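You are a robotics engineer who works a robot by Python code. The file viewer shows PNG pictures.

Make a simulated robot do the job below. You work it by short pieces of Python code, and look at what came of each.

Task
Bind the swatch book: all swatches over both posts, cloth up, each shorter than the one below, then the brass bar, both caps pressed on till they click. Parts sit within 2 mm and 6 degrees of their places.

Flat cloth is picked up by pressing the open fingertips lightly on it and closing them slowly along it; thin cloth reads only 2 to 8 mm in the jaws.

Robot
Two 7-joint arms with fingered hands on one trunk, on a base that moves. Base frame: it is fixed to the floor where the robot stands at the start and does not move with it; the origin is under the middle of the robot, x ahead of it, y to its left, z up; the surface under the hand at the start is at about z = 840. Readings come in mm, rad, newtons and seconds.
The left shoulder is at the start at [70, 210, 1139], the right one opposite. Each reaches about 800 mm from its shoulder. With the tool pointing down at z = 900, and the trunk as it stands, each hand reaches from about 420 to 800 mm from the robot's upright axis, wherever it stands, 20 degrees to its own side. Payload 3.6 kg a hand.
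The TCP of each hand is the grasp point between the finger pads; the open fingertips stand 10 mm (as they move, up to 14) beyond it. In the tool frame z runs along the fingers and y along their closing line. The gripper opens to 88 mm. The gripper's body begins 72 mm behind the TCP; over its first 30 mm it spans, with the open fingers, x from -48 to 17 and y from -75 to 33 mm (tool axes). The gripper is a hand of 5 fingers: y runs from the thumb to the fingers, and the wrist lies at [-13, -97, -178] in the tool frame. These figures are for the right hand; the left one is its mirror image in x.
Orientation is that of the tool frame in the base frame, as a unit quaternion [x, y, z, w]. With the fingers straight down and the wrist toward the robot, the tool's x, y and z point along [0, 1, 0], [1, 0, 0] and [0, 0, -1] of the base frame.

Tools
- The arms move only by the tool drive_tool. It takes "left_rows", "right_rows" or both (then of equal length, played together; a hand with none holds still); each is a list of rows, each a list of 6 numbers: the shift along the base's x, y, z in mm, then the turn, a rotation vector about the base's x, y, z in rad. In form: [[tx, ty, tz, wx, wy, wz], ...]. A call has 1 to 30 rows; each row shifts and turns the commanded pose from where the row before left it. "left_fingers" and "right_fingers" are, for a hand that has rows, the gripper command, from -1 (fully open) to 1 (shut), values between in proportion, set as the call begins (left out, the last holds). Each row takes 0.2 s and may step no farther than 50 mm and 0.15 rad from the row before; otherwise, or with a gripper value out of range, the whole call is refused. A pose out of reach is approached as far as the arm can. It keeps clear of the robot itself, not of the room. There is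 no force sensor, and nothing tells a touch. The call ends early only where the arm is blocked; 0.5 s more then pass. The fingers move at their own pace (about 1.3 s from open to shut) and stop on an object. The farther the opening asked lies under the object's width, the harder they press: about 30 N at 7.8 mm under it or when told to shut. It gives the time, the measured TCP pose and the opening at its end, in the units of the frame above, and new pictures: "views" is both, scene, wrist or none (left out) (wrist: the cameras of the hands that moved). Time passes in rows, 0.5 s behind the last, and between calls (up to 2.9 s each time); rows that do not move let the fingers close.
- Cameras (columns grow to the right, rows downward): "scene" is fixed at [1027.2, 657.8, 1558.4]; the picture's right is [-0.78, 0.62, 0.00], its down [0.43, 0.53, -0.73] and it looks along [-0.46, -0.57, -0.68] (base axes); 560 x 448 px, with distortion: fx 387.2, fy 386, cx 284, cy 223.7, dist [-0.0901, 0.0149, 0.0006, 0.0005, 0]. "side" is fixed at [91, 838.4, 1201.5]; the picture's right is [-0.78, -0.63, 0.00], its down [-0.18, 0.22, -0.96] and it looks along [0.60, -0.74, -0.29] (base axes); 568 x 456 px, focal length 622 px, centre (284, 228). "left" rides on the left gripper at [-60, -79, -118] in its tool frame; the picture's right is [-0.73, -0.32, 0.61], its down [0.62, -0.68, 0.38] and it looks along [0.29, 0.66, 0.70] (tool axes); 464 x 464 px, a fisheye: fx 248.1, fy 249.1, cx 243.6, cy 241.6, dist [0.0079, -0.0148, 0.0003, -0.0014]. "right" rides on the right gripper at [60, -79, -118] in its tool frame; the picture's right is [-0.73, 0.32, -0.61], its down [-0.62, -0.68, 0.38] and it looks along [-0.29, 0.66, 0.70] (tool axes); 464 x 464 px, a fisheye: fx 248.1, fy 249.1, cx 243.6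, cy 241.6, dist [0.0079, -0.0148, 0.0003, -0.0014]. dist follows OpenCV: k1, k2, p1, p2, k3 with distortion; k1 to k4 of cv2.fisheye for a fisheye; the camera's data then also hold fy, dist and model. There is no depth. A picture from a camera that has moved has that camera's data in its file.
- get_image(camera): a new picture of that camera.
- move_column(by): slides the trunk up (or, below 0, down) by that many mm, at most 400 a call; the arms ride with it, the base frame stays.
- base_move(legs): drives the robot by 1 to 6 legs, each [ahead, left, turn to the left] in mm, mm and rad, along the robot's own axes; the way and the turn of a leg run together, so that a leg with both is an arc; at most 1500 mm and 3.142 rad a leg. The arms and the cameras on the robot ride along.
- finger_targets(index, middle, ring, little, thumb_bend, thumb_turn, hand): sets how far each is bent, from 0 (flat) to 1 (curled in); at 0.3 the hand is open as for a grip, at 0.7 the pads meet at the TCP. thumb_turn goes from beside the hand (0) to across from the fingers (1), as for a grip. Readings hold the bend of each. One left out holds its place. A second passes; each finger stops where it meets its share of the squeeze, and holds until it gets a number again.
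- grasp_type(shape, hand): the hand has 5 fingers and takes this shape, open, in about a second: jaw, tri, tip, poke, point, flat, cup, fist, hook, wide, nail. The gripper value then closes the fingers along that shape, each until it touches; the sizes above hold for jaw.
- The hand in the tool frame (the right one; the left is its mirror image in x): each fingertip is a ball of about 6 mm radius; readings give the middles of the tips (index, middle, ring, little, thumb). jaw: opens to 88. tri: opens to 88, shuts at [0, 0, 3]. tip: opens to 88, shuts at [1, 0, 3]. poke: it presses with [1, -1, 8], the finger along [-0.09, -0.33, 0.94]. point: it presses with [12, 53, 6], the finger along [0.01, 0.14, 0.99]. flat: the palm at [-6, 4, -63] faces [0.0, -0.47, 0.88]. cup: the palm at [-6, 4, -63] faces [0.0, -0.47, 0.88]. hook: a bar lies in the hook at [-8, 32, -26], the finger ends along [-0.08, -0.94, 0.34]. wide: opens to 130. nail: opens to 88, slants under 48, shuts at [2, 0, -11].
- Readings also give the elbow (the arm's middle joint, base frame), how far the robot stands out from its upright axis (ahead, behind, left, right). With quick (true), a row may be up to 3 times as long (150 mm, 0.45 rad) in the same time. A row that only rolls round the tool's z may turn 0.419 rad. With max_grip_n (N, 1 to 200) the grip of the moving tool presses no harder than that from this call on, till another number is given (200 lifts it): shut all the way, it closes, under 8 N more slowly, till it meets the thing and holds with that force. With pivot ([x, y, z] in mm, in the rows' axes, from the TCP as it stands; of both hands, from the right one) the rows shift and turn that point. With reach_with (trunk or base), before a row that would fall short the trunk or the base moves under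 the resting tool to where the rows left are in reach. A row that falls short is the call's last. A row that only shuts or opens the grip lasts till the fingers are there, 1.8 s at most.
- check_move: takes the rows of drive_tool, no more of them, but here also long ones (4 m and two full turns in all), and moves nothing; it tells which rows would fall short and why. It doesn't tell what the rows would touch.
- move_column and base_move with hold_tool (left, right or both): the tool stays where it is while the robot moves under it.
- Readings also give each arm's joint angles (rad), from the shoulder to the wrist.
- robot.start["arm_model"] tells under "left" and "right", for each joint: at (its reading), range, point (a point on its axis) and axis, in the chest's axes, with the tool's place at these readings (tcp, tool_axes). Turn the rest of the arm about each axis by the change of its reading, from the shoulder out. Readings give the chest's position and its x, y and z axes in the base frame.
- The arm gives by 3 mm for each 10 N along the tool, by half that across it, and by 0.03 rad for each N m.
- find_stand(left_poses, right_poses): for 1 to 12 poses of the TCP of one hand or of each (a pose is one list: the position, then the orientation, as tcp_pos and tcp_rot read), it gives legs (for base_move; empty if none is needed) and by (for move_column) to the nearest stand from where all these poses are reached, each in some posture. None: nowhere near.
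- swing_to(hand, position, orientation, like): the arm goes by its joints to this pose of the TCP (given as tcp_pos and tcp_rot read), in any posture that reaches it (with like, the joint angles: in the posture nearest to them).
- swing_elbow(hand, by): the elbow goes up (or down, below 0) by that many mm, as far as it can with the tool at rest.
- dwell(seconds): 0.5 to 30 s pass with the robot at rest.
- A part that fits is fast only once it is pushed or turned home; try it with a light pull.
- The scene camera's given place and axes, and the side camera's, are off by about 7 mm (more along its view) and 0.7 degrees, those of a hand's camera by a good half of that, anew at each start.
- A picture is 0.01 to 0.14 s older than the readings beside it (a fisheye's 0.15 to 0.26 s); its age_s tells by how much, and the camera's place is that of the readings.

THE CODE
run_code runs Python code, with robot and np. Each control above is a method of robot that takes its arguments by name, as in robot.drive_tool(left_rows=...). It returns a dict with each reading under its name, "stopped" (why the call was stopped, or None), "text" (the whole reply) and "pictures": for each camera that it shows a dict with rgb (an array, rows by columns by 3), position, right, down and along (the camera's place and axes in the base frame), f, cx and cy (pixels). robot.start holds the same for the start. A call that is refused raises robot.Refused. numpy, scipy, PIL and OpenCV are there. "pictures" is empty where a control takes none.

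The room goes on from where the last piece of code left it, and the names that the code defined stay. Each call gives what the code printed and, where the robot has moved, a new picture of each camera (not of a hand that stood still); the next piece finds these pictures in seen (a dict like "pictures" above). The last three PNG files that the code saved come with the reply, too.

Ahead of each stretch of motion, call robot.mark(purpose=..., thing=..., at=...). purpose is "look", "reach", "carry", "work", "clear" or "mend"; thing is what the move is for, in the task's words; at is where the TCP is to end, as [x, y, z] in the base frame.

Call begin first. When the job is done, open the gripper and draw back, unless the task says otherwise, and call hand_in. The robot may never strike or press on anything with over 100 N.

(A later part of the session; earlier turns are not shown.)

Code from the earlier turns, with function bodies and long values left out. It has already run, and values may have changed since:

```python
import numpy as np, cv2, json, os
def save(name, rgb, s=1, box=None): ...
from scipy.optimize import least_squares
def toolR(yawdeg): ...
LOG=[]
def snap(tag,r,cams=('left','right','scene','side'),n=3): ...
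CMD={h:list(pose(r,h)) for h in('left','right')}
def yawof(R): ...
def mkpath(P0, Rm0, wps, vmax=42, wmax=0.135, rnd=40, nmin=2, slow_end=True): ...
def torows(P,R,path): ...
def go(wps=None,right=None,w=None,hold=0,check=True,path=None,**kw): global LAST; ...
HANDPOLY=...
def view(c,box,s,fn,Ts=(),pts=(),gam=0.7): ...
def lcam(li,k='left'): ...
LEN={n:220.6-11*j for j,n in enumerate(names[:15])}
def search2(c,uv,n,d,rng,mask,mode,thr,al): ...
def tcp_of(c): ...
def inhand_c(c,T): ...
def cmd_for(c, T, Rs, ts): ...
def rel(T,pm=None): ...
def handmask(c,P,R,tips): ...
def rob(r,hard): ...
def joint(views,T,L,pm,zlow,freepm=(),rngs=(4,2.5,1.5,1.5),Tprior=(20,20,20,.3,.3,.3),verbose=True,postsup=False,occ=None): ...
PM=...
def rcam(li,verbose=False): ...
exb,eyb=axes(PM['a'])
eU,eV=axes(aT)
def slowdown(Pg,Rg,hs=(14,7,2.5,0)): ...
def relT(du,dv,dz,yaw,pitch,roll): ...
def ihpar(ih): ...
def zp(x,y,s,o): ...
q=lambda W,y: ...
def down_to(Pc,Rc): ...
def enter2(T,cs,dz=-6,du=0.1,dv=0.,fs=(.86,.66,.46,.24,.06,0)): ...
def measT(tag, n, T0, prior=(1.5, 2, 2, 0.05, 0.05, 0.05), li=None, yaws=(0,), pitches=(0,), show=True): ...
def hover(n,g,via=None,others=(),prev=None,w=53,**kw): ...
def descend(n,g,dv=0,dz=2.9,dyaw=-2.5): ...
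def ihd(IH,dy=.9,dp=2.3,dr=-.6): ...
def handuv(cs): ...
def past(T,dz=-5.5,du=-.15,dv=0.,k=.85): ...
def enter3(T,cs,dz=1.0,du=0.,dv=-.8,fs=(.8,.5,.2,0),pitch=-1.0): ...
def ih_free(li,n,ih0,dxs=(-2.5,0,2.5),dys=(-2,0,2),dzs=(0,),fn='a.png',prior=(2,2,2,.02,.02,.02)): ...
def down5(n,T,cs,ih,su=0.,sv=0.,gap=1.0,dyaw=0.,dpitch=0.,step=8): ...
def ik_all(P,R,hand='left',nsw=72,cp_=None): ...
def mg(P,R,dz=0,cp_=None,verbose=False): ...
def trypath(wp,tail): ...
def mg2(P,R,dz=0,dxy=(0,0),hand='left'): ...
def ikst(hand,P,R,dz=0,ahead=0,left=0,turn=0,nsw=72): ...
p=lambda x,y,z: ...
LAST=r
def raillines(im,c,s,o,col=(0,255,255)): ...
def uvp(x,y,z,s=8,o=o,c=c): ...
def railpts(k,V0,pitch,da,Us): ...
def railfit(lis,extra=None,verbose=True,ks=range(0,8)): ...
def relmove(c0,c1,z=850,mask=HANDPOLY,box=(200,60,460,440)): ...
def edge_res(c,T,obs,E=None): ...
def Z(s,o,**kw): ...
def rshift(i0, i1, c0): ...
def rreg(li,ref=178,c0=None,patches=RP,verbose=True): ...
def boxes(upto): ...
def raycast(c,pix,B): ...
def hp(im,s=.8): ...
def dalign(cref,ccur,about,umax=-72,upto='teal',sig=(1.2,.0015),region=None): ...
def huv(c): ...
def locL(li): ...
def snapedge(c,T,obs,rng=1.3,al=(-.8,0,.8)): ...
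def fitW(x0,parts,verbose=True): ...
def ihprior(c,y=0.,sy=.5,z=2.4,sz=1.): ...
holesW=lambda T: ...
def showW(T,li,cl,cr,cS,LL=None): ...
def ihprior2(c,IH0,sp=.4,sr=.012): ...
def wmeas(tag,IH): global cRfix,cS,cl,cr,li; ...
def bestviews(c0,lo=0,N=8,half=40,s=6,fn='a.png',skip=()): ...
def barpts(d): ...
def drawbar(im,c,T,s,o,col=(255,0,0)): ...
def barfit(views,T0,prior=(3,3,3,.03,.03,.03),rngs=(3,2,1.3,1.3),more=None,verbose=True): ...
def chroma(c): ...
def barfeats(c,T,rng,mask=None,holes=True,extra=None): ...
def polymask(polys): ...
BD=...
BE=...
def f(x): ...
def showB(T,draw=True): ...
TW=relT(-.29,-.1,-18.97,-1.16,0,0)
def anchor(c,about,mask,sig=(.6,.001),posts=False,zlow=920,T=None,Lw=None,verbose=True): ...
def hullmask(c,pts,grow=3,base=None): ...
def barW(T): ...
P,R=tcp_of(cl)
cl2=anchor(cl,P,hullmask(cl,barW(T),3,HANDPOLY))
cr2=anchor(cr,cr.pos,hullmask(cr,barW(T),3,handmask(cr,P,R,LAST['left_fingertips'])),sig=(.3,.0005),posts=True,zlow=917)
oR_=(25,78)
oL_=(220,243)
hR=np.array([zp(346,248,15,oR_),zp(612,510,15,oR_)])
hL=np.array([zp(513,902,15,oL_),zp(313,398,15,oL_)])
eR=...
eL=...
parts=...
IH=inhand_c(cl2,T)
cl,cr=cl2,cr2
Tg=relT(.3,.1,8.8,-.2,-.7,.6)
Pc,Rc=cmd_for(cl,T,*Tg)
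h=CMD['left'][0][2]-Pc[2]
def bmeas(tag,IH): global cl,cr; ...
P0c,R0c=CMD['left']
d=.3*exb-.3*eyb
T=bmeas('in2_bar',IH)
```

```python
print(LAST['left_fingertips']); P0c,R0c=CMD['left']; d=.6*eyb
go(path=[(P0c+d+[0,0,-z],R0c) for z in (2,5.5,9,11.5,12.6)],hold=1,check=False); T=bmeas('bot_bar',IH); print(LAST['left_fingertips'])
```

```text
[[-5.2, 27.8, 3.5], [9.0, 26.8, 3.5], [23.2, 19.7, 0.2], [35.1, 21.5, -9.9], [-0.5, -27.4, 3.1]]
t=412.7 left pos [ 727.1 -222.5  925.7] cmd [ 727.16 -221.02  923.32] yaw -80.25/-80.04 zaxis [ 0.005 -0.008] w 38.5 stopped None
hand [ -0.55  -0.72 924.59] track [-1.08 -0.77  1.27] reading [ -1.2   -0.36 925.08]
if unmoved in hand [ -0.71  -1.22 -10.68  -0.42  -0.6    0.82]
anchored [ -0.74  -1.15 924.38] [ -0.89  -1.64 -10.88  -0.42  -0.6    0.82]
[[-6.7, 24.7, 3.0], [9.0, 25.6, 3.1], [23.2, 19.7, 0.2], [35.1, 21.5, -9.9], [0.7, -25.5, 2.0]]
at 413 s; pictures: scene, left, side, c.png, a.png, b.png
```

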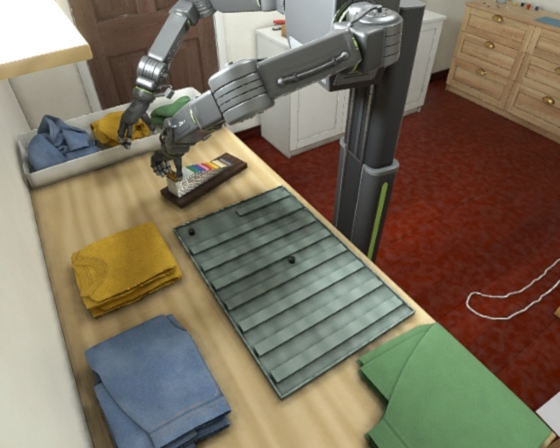

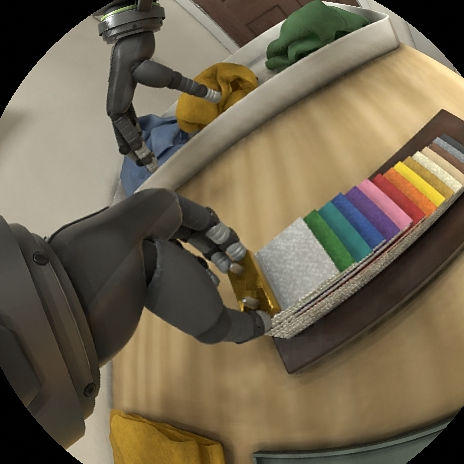

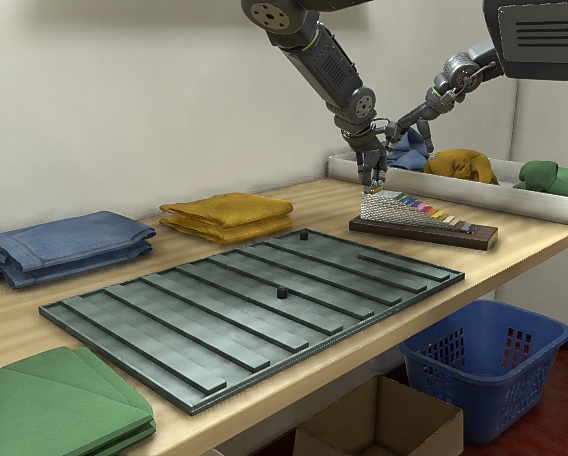

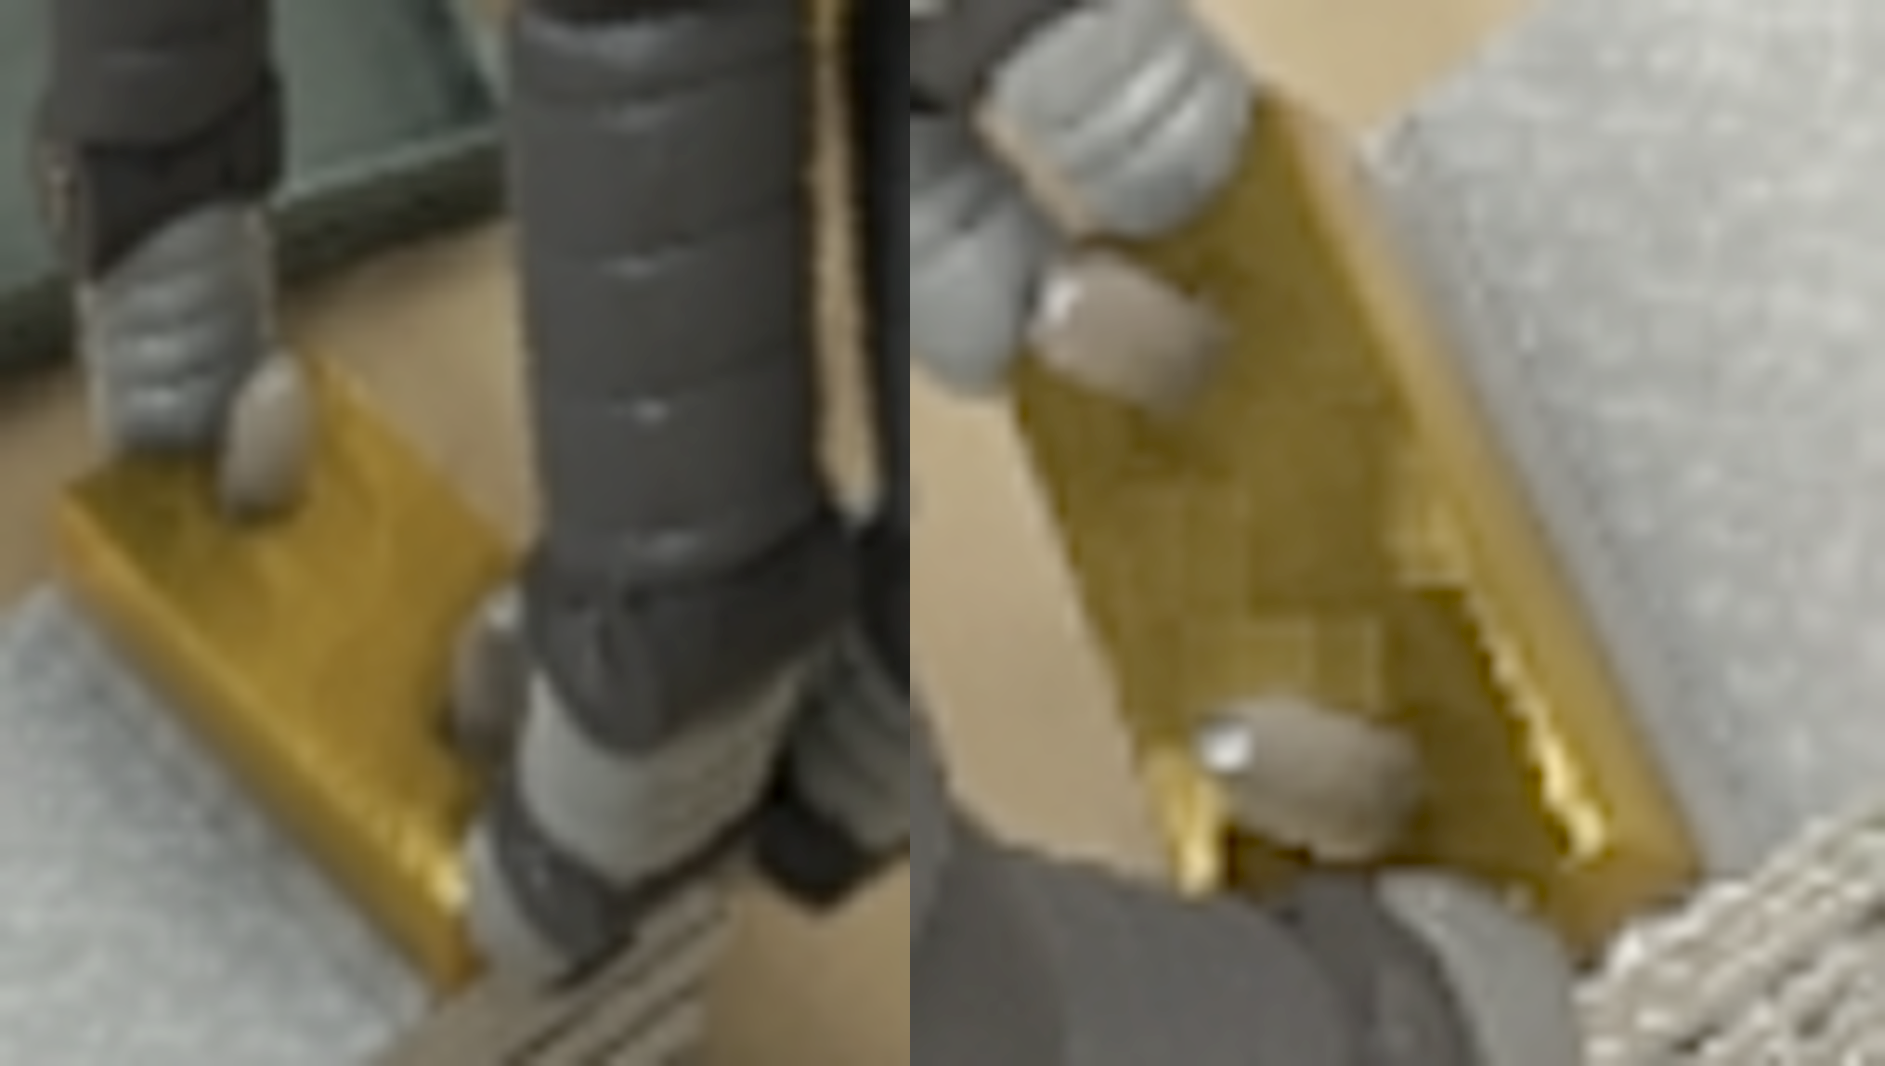

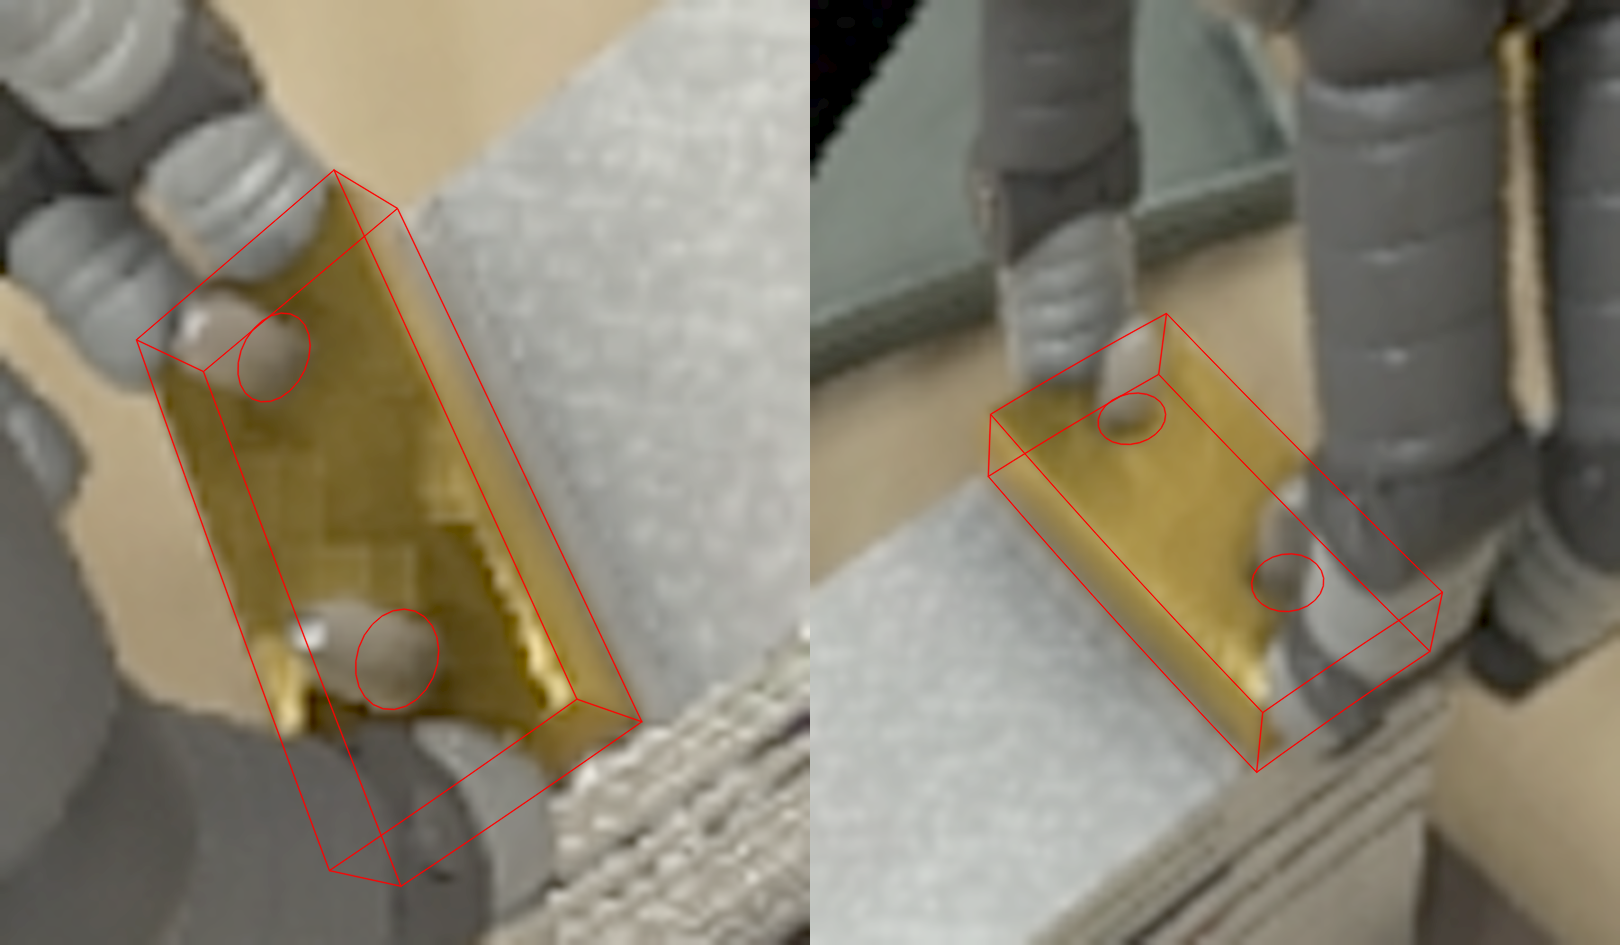

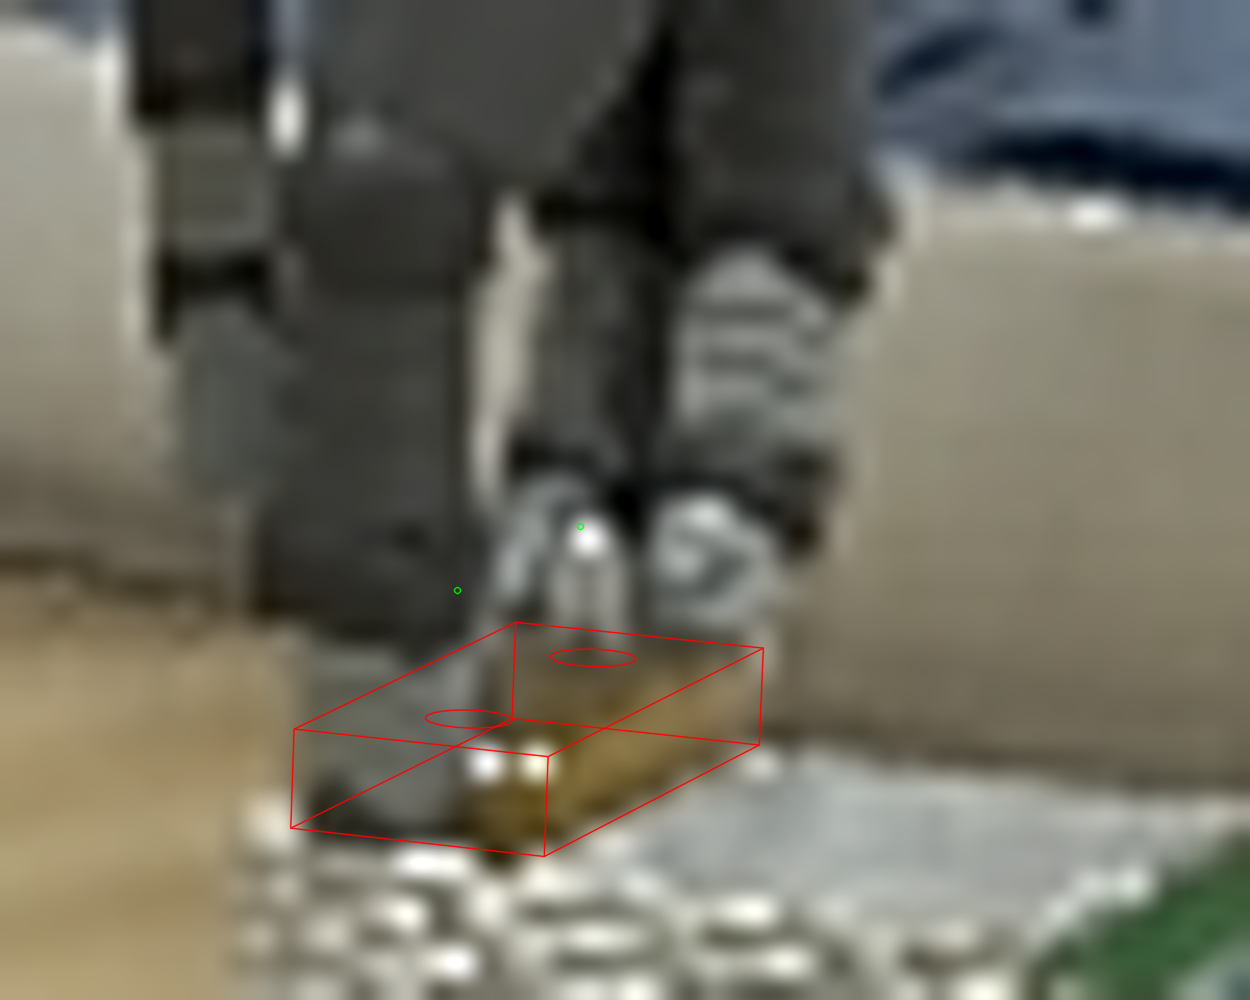

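```python
robot.mark(purpose='clear',thing='brass bar',at=[float(v) for v in CMD['left'][0]])
go(path=[(CMD['left'][0]+[0,0,.6],CMD['left'][1])],w=56,hold=2,check=False)
T=bmeas('rel_bar',IH); TB=relT(0,0,-11,0,0,0); showB(TB); print(LAST['left_fingertips'])
```

```text
t=414.2 left pos [ 725.8 -221.1  923.7] cmd [ 727.16 -221.02  923.92] yaw -80.25/-80.04 zaxis [ 0.005 -0.008] w 55.9 stopped None
hand [  0.33  -0.46 924.05] track [-0.2  -0.51  0.14] reading [ -0.95   1.25 924.55]
if unmoved in hand [  0.18  -0.95 -11.21  -0.46  -0.59   0.77]
anchored [ -0.07  -0.82 924.02] [ -0.22  -1.31 -11.24  -0.46  -0.59   0.77]
[[-5.0, 34.1, 3.1], [8.7, 33.7, 2.6], [22.5, 35.3, 0.2], [36.3, 35.4, -9.5], [-0.4, -33.2, 3.4]]
at 414 s; pictures: scene, left, side, c.png, a.png, b.png
```

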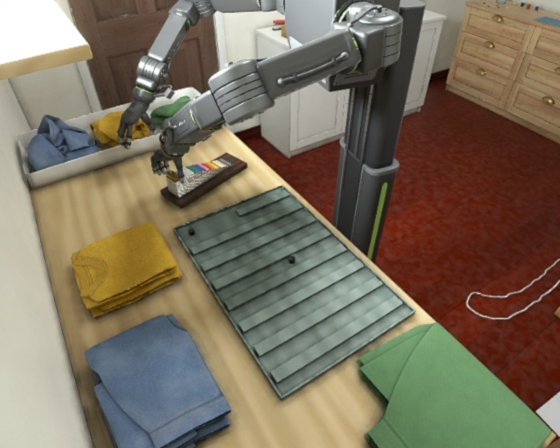

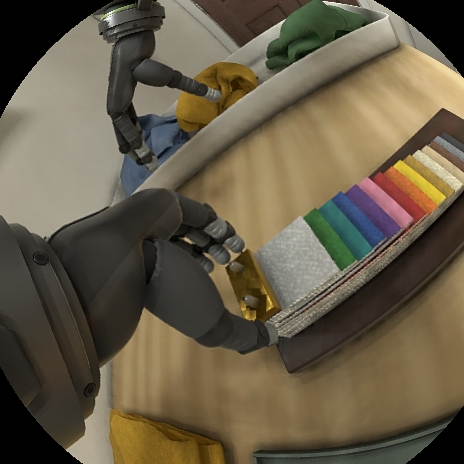

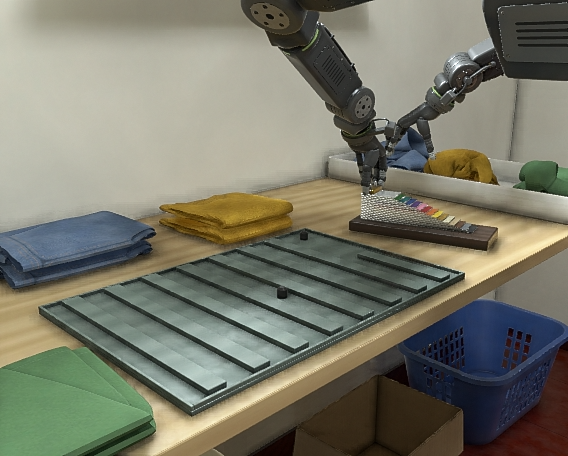

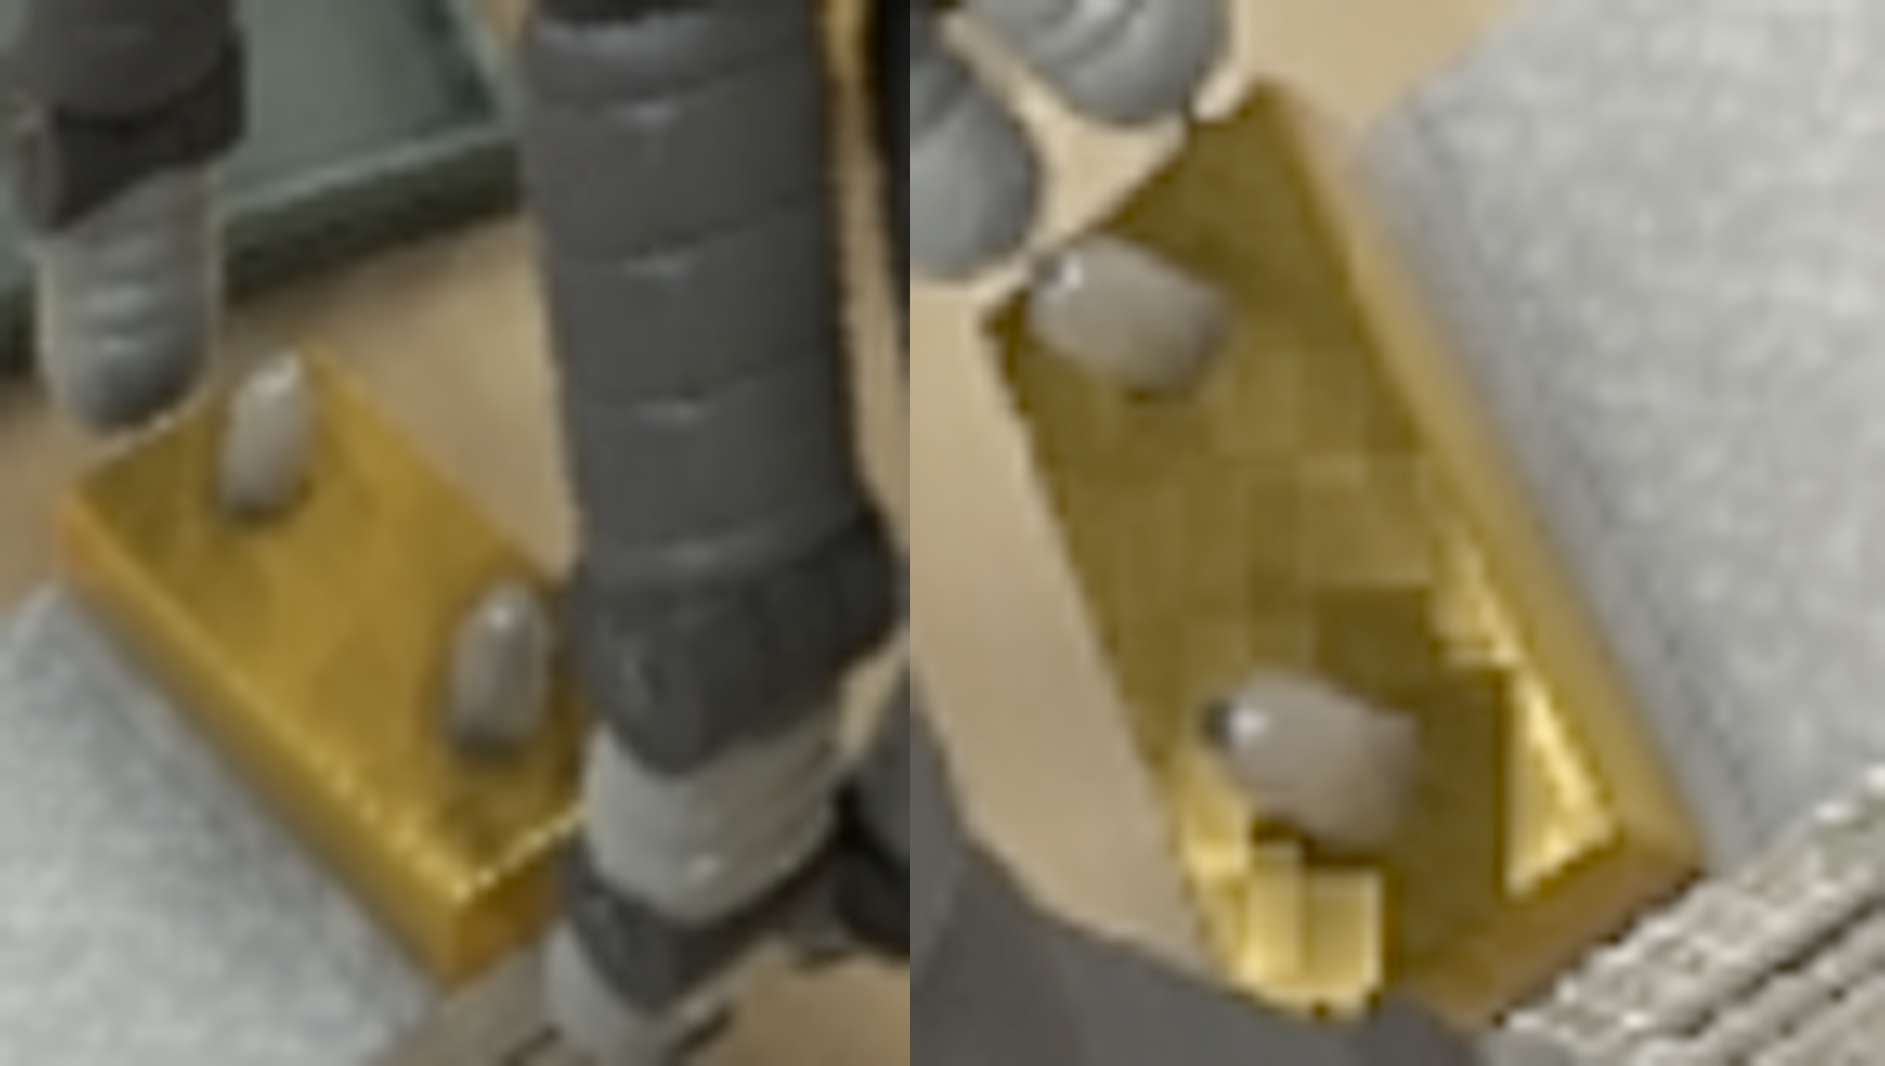

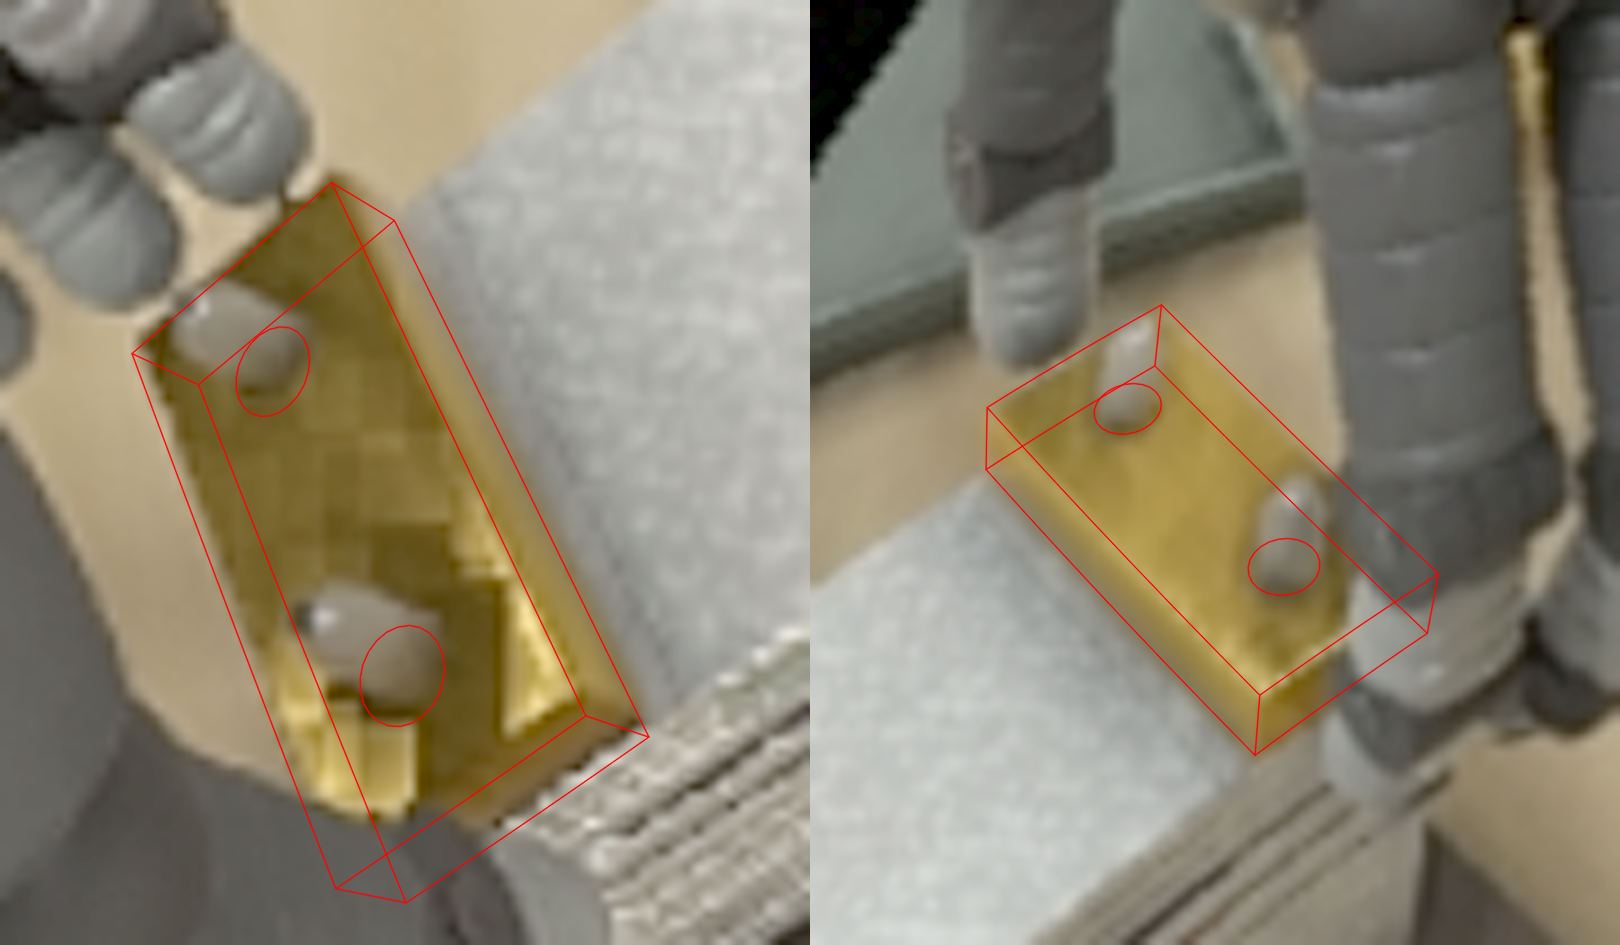

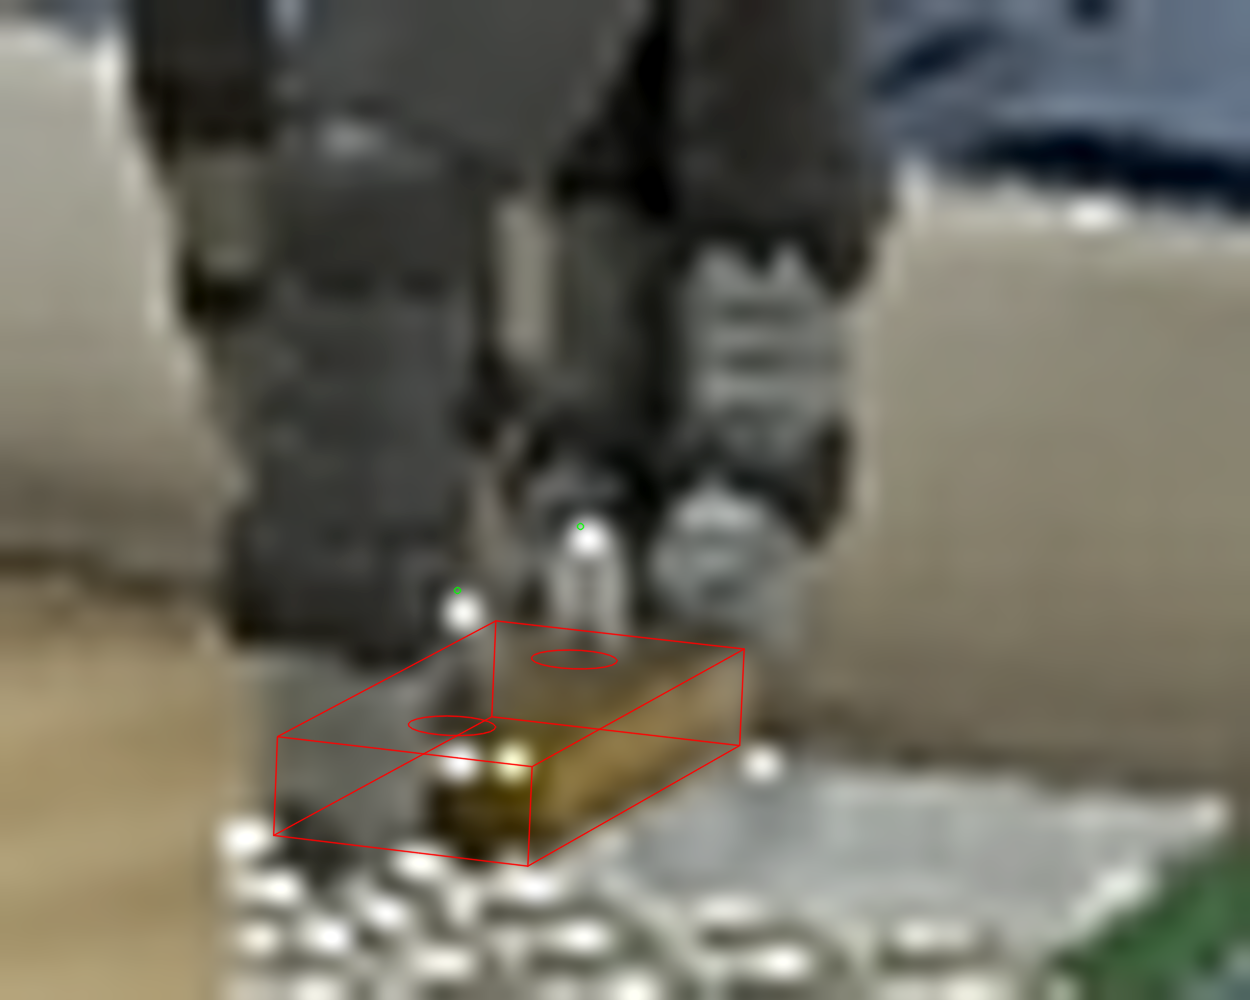

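```python
CD=np.array([7.2,13.3,3.7,16.8])  # r, shoulder height, top radius, height
def cap_curves(c,B,ax,D=None):
    r,h1,r2,h=CD if D is None else D; ax=ax/np.linalg.norm(ax); v=B+ax*h1/2-c.pos; s=np.cross(v,ax); s/=np.linalg.norm(s); w=np.cross(s,ax); w*=-np.sign(w@v)
    a=np.linspace(0,2*np.pi,97)[:,None]; ring=np.cos(a)*s+np.sin(a)*w; t=np.linspace(-.1,1.1,13)[:,None]
    return {'bot':B+r*ring[:49],'sh':B+ax*h1+r*ring,'top':B+ax*h+r2*ring,'s1':B+r*s+ax*h1*t,'s2':B-r*s+ax*h1*t}
def cap_res(c,B,ax,obs,D=None):
    C={k:c.proj(v) for k,v in cap_curves(c,B,ax,D).items()}; out=[]
    for k,p in obs:
        best=None
        for kk in (('s1','s2') if k=='side' else (k,)):
            uv=C[kk]; m=(uv[1:]+uv[:-1])/2; dd=np.linalg.norm(m-p,axis=1); j=dd.argmin(); d=uv[j+1]-uv[j]; d/=np.linalg.norm(d); e=d[0]*(p-uv[j])[1]-d[1]*(p-uv[j])[0]
            if best is None or dd[j]<best[0]: best=(dd[j],e)
        out.append(best[1])
    return np.array(out)
def drawcap(im,c,B,ax,s,o,col=(255,0,0)):
    for k,v in cap_curves(c,B,ax).items():
        if k in('s1','s2'): v=v[1:-1]
        cv2.polylines(im,[np.round(((c.proj(v)-np.array(o)+.5)*s-.5)*16).astype(np.int32)],False,col,1,cv2.LINE_AA,4)
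def ZT(s,o,t,**kw): return [(k,zp(x-t[0],y-t[1],s,o)) for k,v in kw.items() for x,y in v]
ez=np.array([0,0,1.])
CV=[(23,0,ZT(12,(389,78),(0,0),side=[(133,230),(158,335),(350,225),(376,335)],bot=[(200,397),(265,415),(335,402)],sh=[(150,240),(210,256),(265,256),(320,235)],top=[(160,150),(268,145),(213,113),(213,180)])),
(26,0,ZT(12,(394,94),(480,0),side=[(608,250),(626,350),(812,240),(829,345)],bot=[(670,407),(730,421),(795,403)],sh=[(630,262),(690,280),(750,275),(795,245)],top=[(640,172),(748,168),(693,133),(693,203)])),
(94,1,ZT(12,(315,187),(0,0),sh=[(150,325),(230,357),(320,330),(385,240),(375,150)],top=[(235,115),(303,175),(290,225),(230,262),(165,225)],bot=[(260,450),(310,457),(390,435),(452,350)],side=[(200,395),(425,250)])),
(92,1,ZT(12,(319,195),(0,480),sh=[(170,815),(240,830),(320,795),(378,720)],top=[(250,600),(302,660),(280,715),(220,742),(165,690)],bot=[(250,910),(300,922),(370,895)],side=[(195,855),(400,720)])),
(142,2,ZT(12,(241,418),(960,480),sh=[(1200,703),(1280,745),(1322,830),(1310,890)],top=[(1150,767),(1205,795),(1226,850),(1185,898),(1125,860),(1108,805)],bot=[(1320,647),(1380,675),(1430,730)],side=[(1230,672)]))]
def f(x):
    return np.concatenate([cap_res(lcam(i),np.r_[x[4+2*j:6+2*j],845.8],ez,ob,x[:4])/.35 for j,(i,_,ob) in enumerate(CV)])
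s=least_squares(lambda x:rob(f(x),False),np.r_[CD,773,-57,773,-57,627,180,627,180,627,181]); print(s.x.round(2),np.abs(f(s.x)).mean().round(2)); CD=s.x[:4].copy()
C1=np.r_[s.x[4:8].reshape(2,2).mean(0)+[0,1.3],845.8]; C2=np.r_[s.x[12:14],845.8]; print('UV',C1@eU,C1@eV,C2@eU,C2@eV)
ims=[]
ids={l[0]:i for i,l in enumerate(LOG)}
for cc,B in ((lcam(ids['hover_bar']),C1),(rcam(ids['hover_bar']),C1),(lcam(ids['hover_white']),C2),(lcam(ids['at_white']),C2)):
    uv=cc.proj((B+8*ez)[None])[0]; o=(int(uv[0])-18,int(uv[1])-18); im=view(cc,(*o,o[0]+36,o[1]+36),13,None,gam=.6); drawcap(im,cc,B,ez,13,o); ims.append(im)
save('a.png',np.concatenate(ims,1))
```

```text
[  7.48  12.79   3.91  16.26 773.4  -56.19 772.55 -54.96 626.79 182.49 626.43 181.5  626.57 184.77] 0.53
UV 774.5474069889984 22.76105604258536 605.1199064908925 246.09062688754798
at 414 s; pictures: a.png
```

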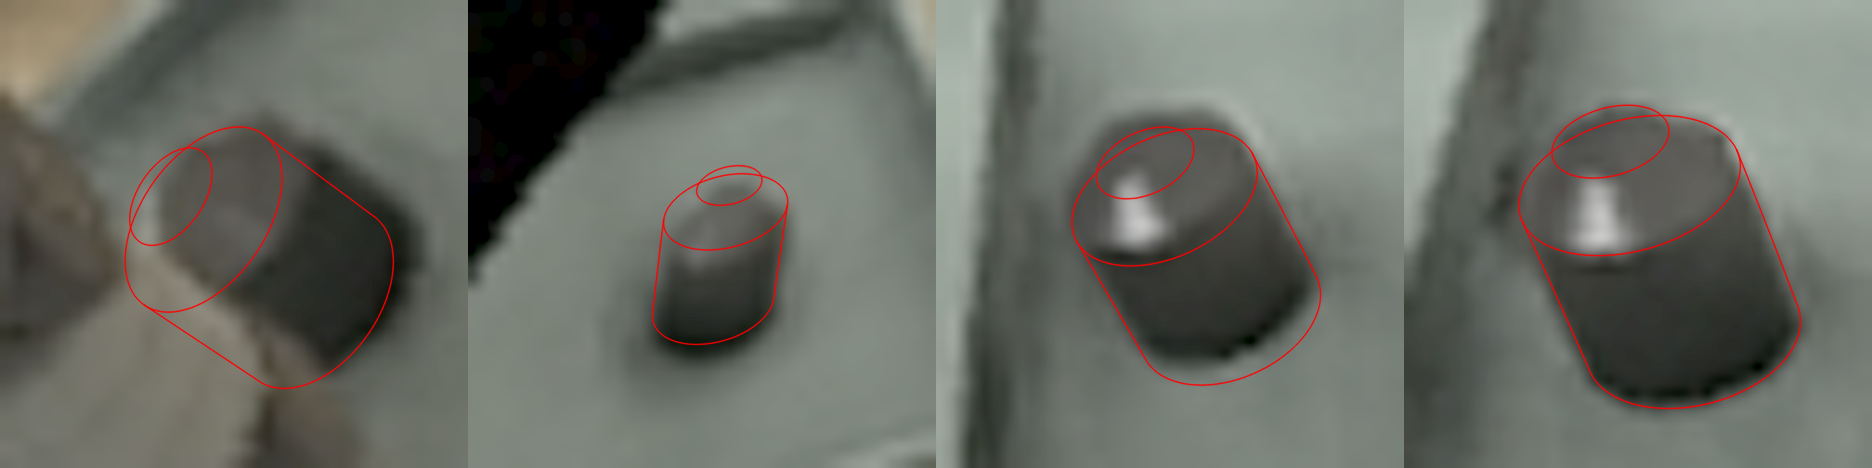

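```python
C1=np.array([772.8,-56.2,845.8]); C2=np.array([625.8,184.7,845.8]); yg=-33.
Wc=C1+[0,0,13.0]-1.5*toolR(yg)[:,0]; P0c,R0c=CMD['left']
wp=[(P0c+[0,0,44],yawof(R0c)+2),(Wc+[-3,-10,72],yg-4),(Wc+[0,0,45],yg)]
path=mkpath(P0c,R0c,wp,vmax=46,wmax=0.14,rnd=22)+slowdown(Wc+[0,0,24],toolR(yg),(12,5,1.5,0))
print(np.array([np.r_[p,yawof(R)] for p,R in path]).round(0)); t=robot.check_move(left_rows=torows(*CMD['left'],path+[(Wc,toolR(yg))]))['text']; print(t.split('\n')[0])
assert t.startswith('every')
robot.mark(purpose='reach',thing='first cap',at=[float(v) for v in Wc])
go(path=path); r=robot.grasp_type(shape='tri',hand='left'); LAST=r; print(r['left_fingertips'],r['left_bend'],r['left_gripper_width'])
snap('hover_cap1',LAST); li=len(LOG)-1; c=lcam(li); cRfix=rreg(li,verbose=False); cr=rcam(li)
a=view(c,(190,200,330,380),6,None,gam=.6); drawcap(a,c,C1,ez,6,(190,200)); b=view(cr,(0,50,135,230),6,None,gam=.7); drawbar(b,cr,relT(0,0,-11,0,0,0),6,(0,50)); save('a.png',np.concatenate([a,b],1))
```

```text
[[ 727. -221.  940.  -79.]
 [ 731. -208.  964.  -75.]
 [ 738. -182.  958.  -68.]
 [ 745. -155.  952.  -60.]
 [ 752. -128.  945.  -53.]
 [ 760. -101.  939.  -46.]
 [ 767.  -75.  931.  -39.]
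 [ 771.  -61.  913.  -34.]
 [ 772.  -57.  904.  -33.]
 [ 772.  -57.  895.  -33.]
 [ 772.  -57.  888.  -33.]
 [ 772.  -57.  884.  -33.]
 [ 772.  -57.  883.  -33.]]
every row is in reach
t=417.9 left pos [772.6 -56.3 884.6] cmd [771.98 -57.46 882.8 ] yaw -33.03/-33.00 zaxis [-0.003 -0.004] w 56.3 stopped None
[[-6.6, 47.8, 2.6], [7.7, 49.1, 3.9], [21.1, -6.2, -43.5], [31.2, -8.3, -46.2], [-0.7, -49.6, 1.1]] [0.31, 0.31, 0.93, 0.92, 0.34, 0.97] 82.8
at 419 s; pictures: scene, left, side, a.png
```

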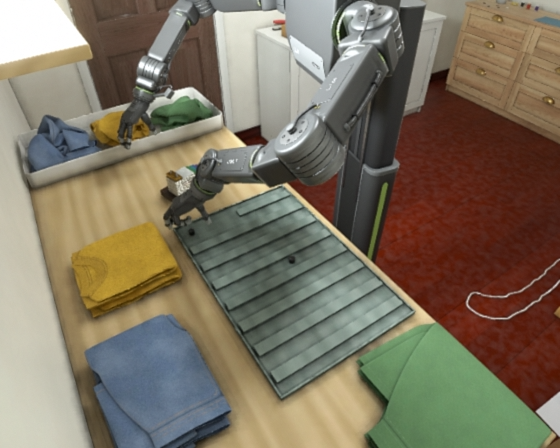

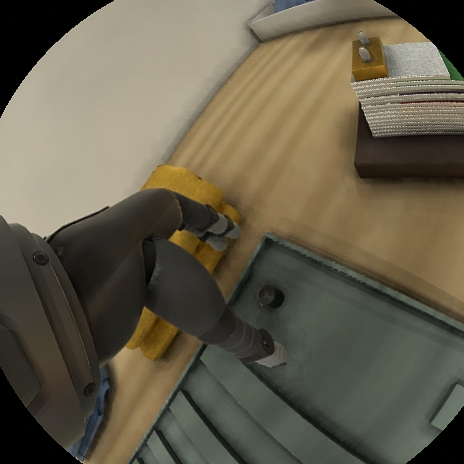

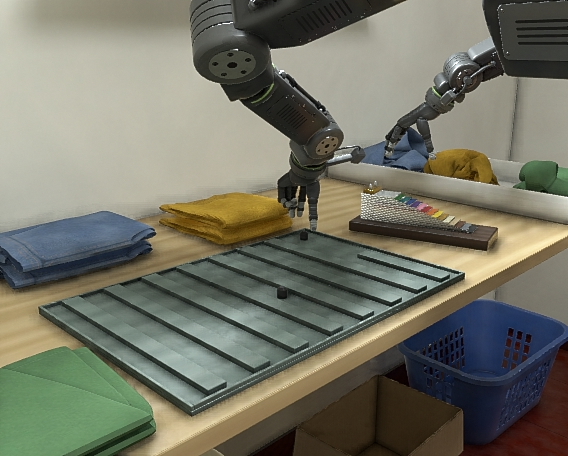

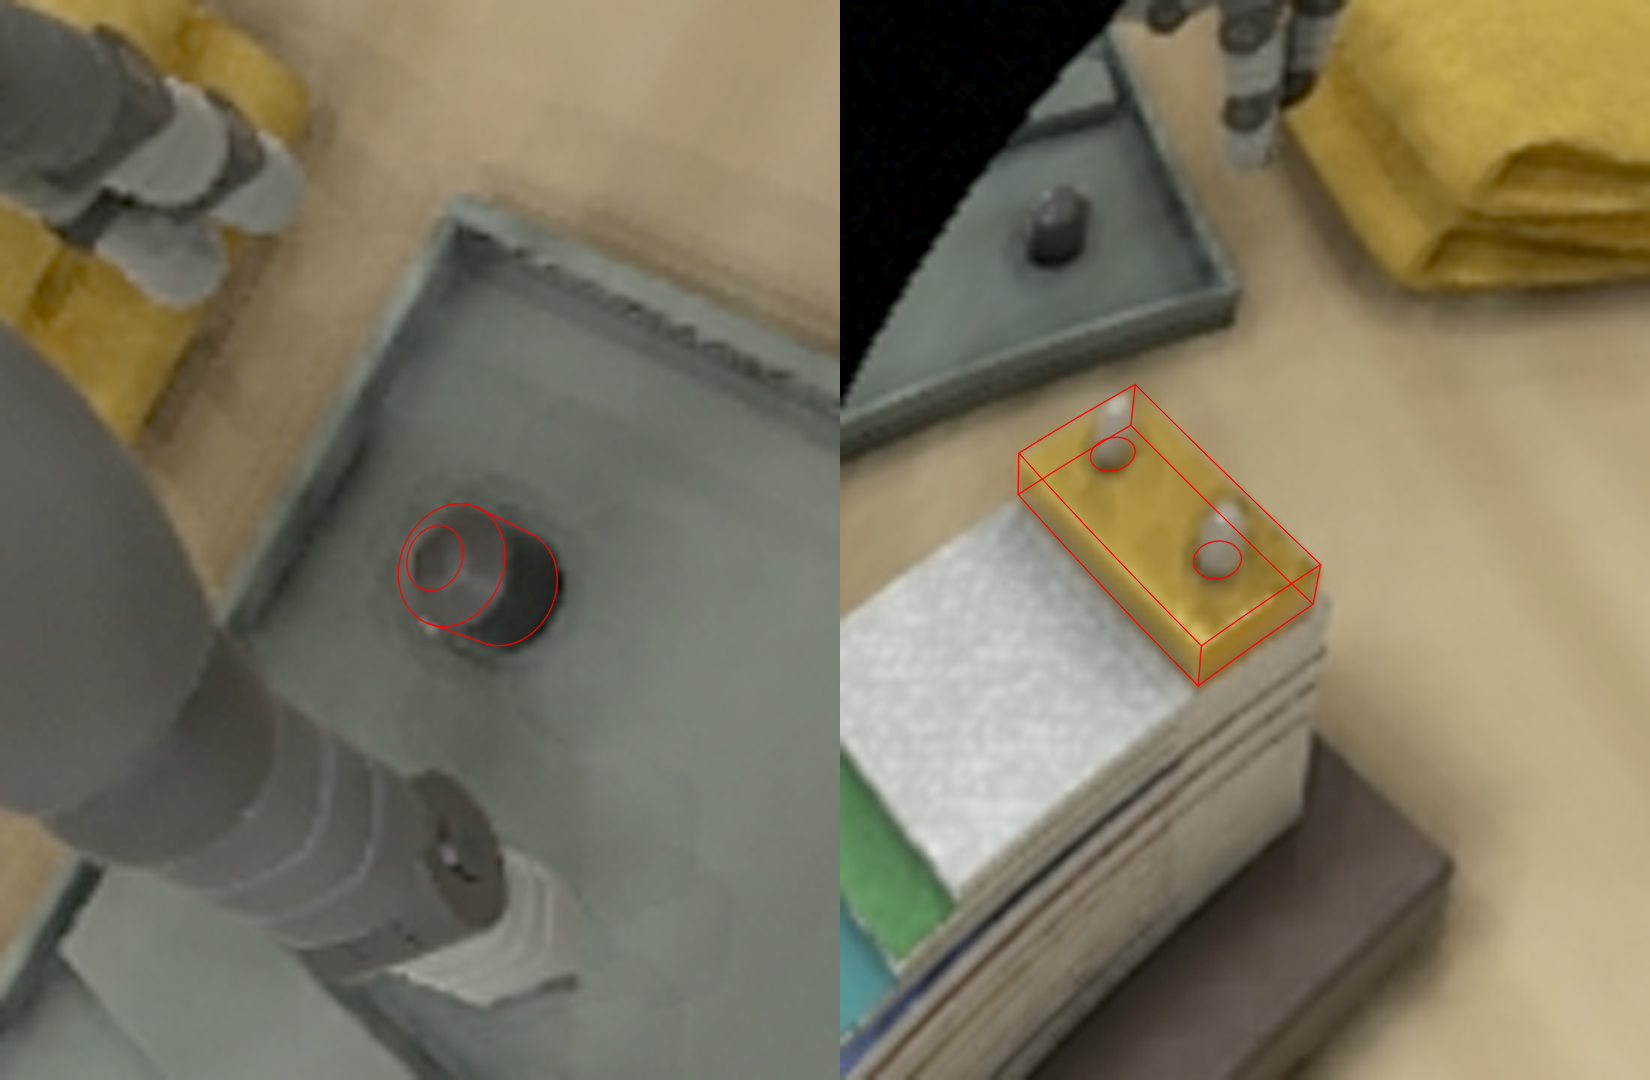

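```python
def capsnap(c,B,ax,rng,keep=None,kinds=('bot','s1','s2','sh'),thr=9):
    C=cap_curves(c,B,ax); obs=[]
    for k in kinds:
        v=C[k]; idx={'bot':range(3,47,4),'s1':range(2,11,2),'s2':range(2,11,2),'sh':range(6,43,4),'top':range(0,96,8)}[k]; uv=c.proj(v); idx=np.array(list(idx))
        d=uv[(idx+1)]-uv[idx-1]; d/=np.linalg.norm(d,axis=1,keepdims=True); nn=np.c_[-d[:,1],d[:,0]]
        ok,m,_=search2(c,uv[idx],nn,d*.6,rng,None,None,thr,(-.8,0,.8))
        if keep is not None: ok&=keep(k,uv[idx])
        obs+=[(k,p) for p in m[ok]]
    return obs
def capfloor(c,B0,keep=None,z=845.8):
    B=B0.copy()
    for rng in (2.5,1.5,1.2):
        ob=capsnap(c,B,ez,rng,keep); s=least_squares(lambda x:np.r_[rob(cap_res(c,x,ez,ob)/.4,True),(x[2]-z)/.6],B); B=s.x
    print('n',len(ob),'res',np.abs(cap_res(c,B,ez,ob)).mean().round(2)); return B,ob
B,ob=capfloor(c,C1); P,R=tcp_of(c); print(B.round(2),'in tool',(R.T@(B-P)).round(2),'TCP',P.round(2))
a=view(c,(250,275,295,320),16,None,gam=.6); drawcap(a,c,B,ez,16,(250,275))
for k,p in ob: cv2.circle(a,(int((p[0]-250+.5)*16),int((p[1]-275+.5)*16)),3,(0,255,0),-1)
save('a.png',a); view(c,(335,20,464,190),7,'b.png',gam=.8);
```

```text
n 27 res 0.32
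[771.71 -56.09 845.89] in tool [ 1.06  0.88 39.09] TCP [770.55 -56.34 884.99]
at 419 s; pictures: a.png, b.png
```

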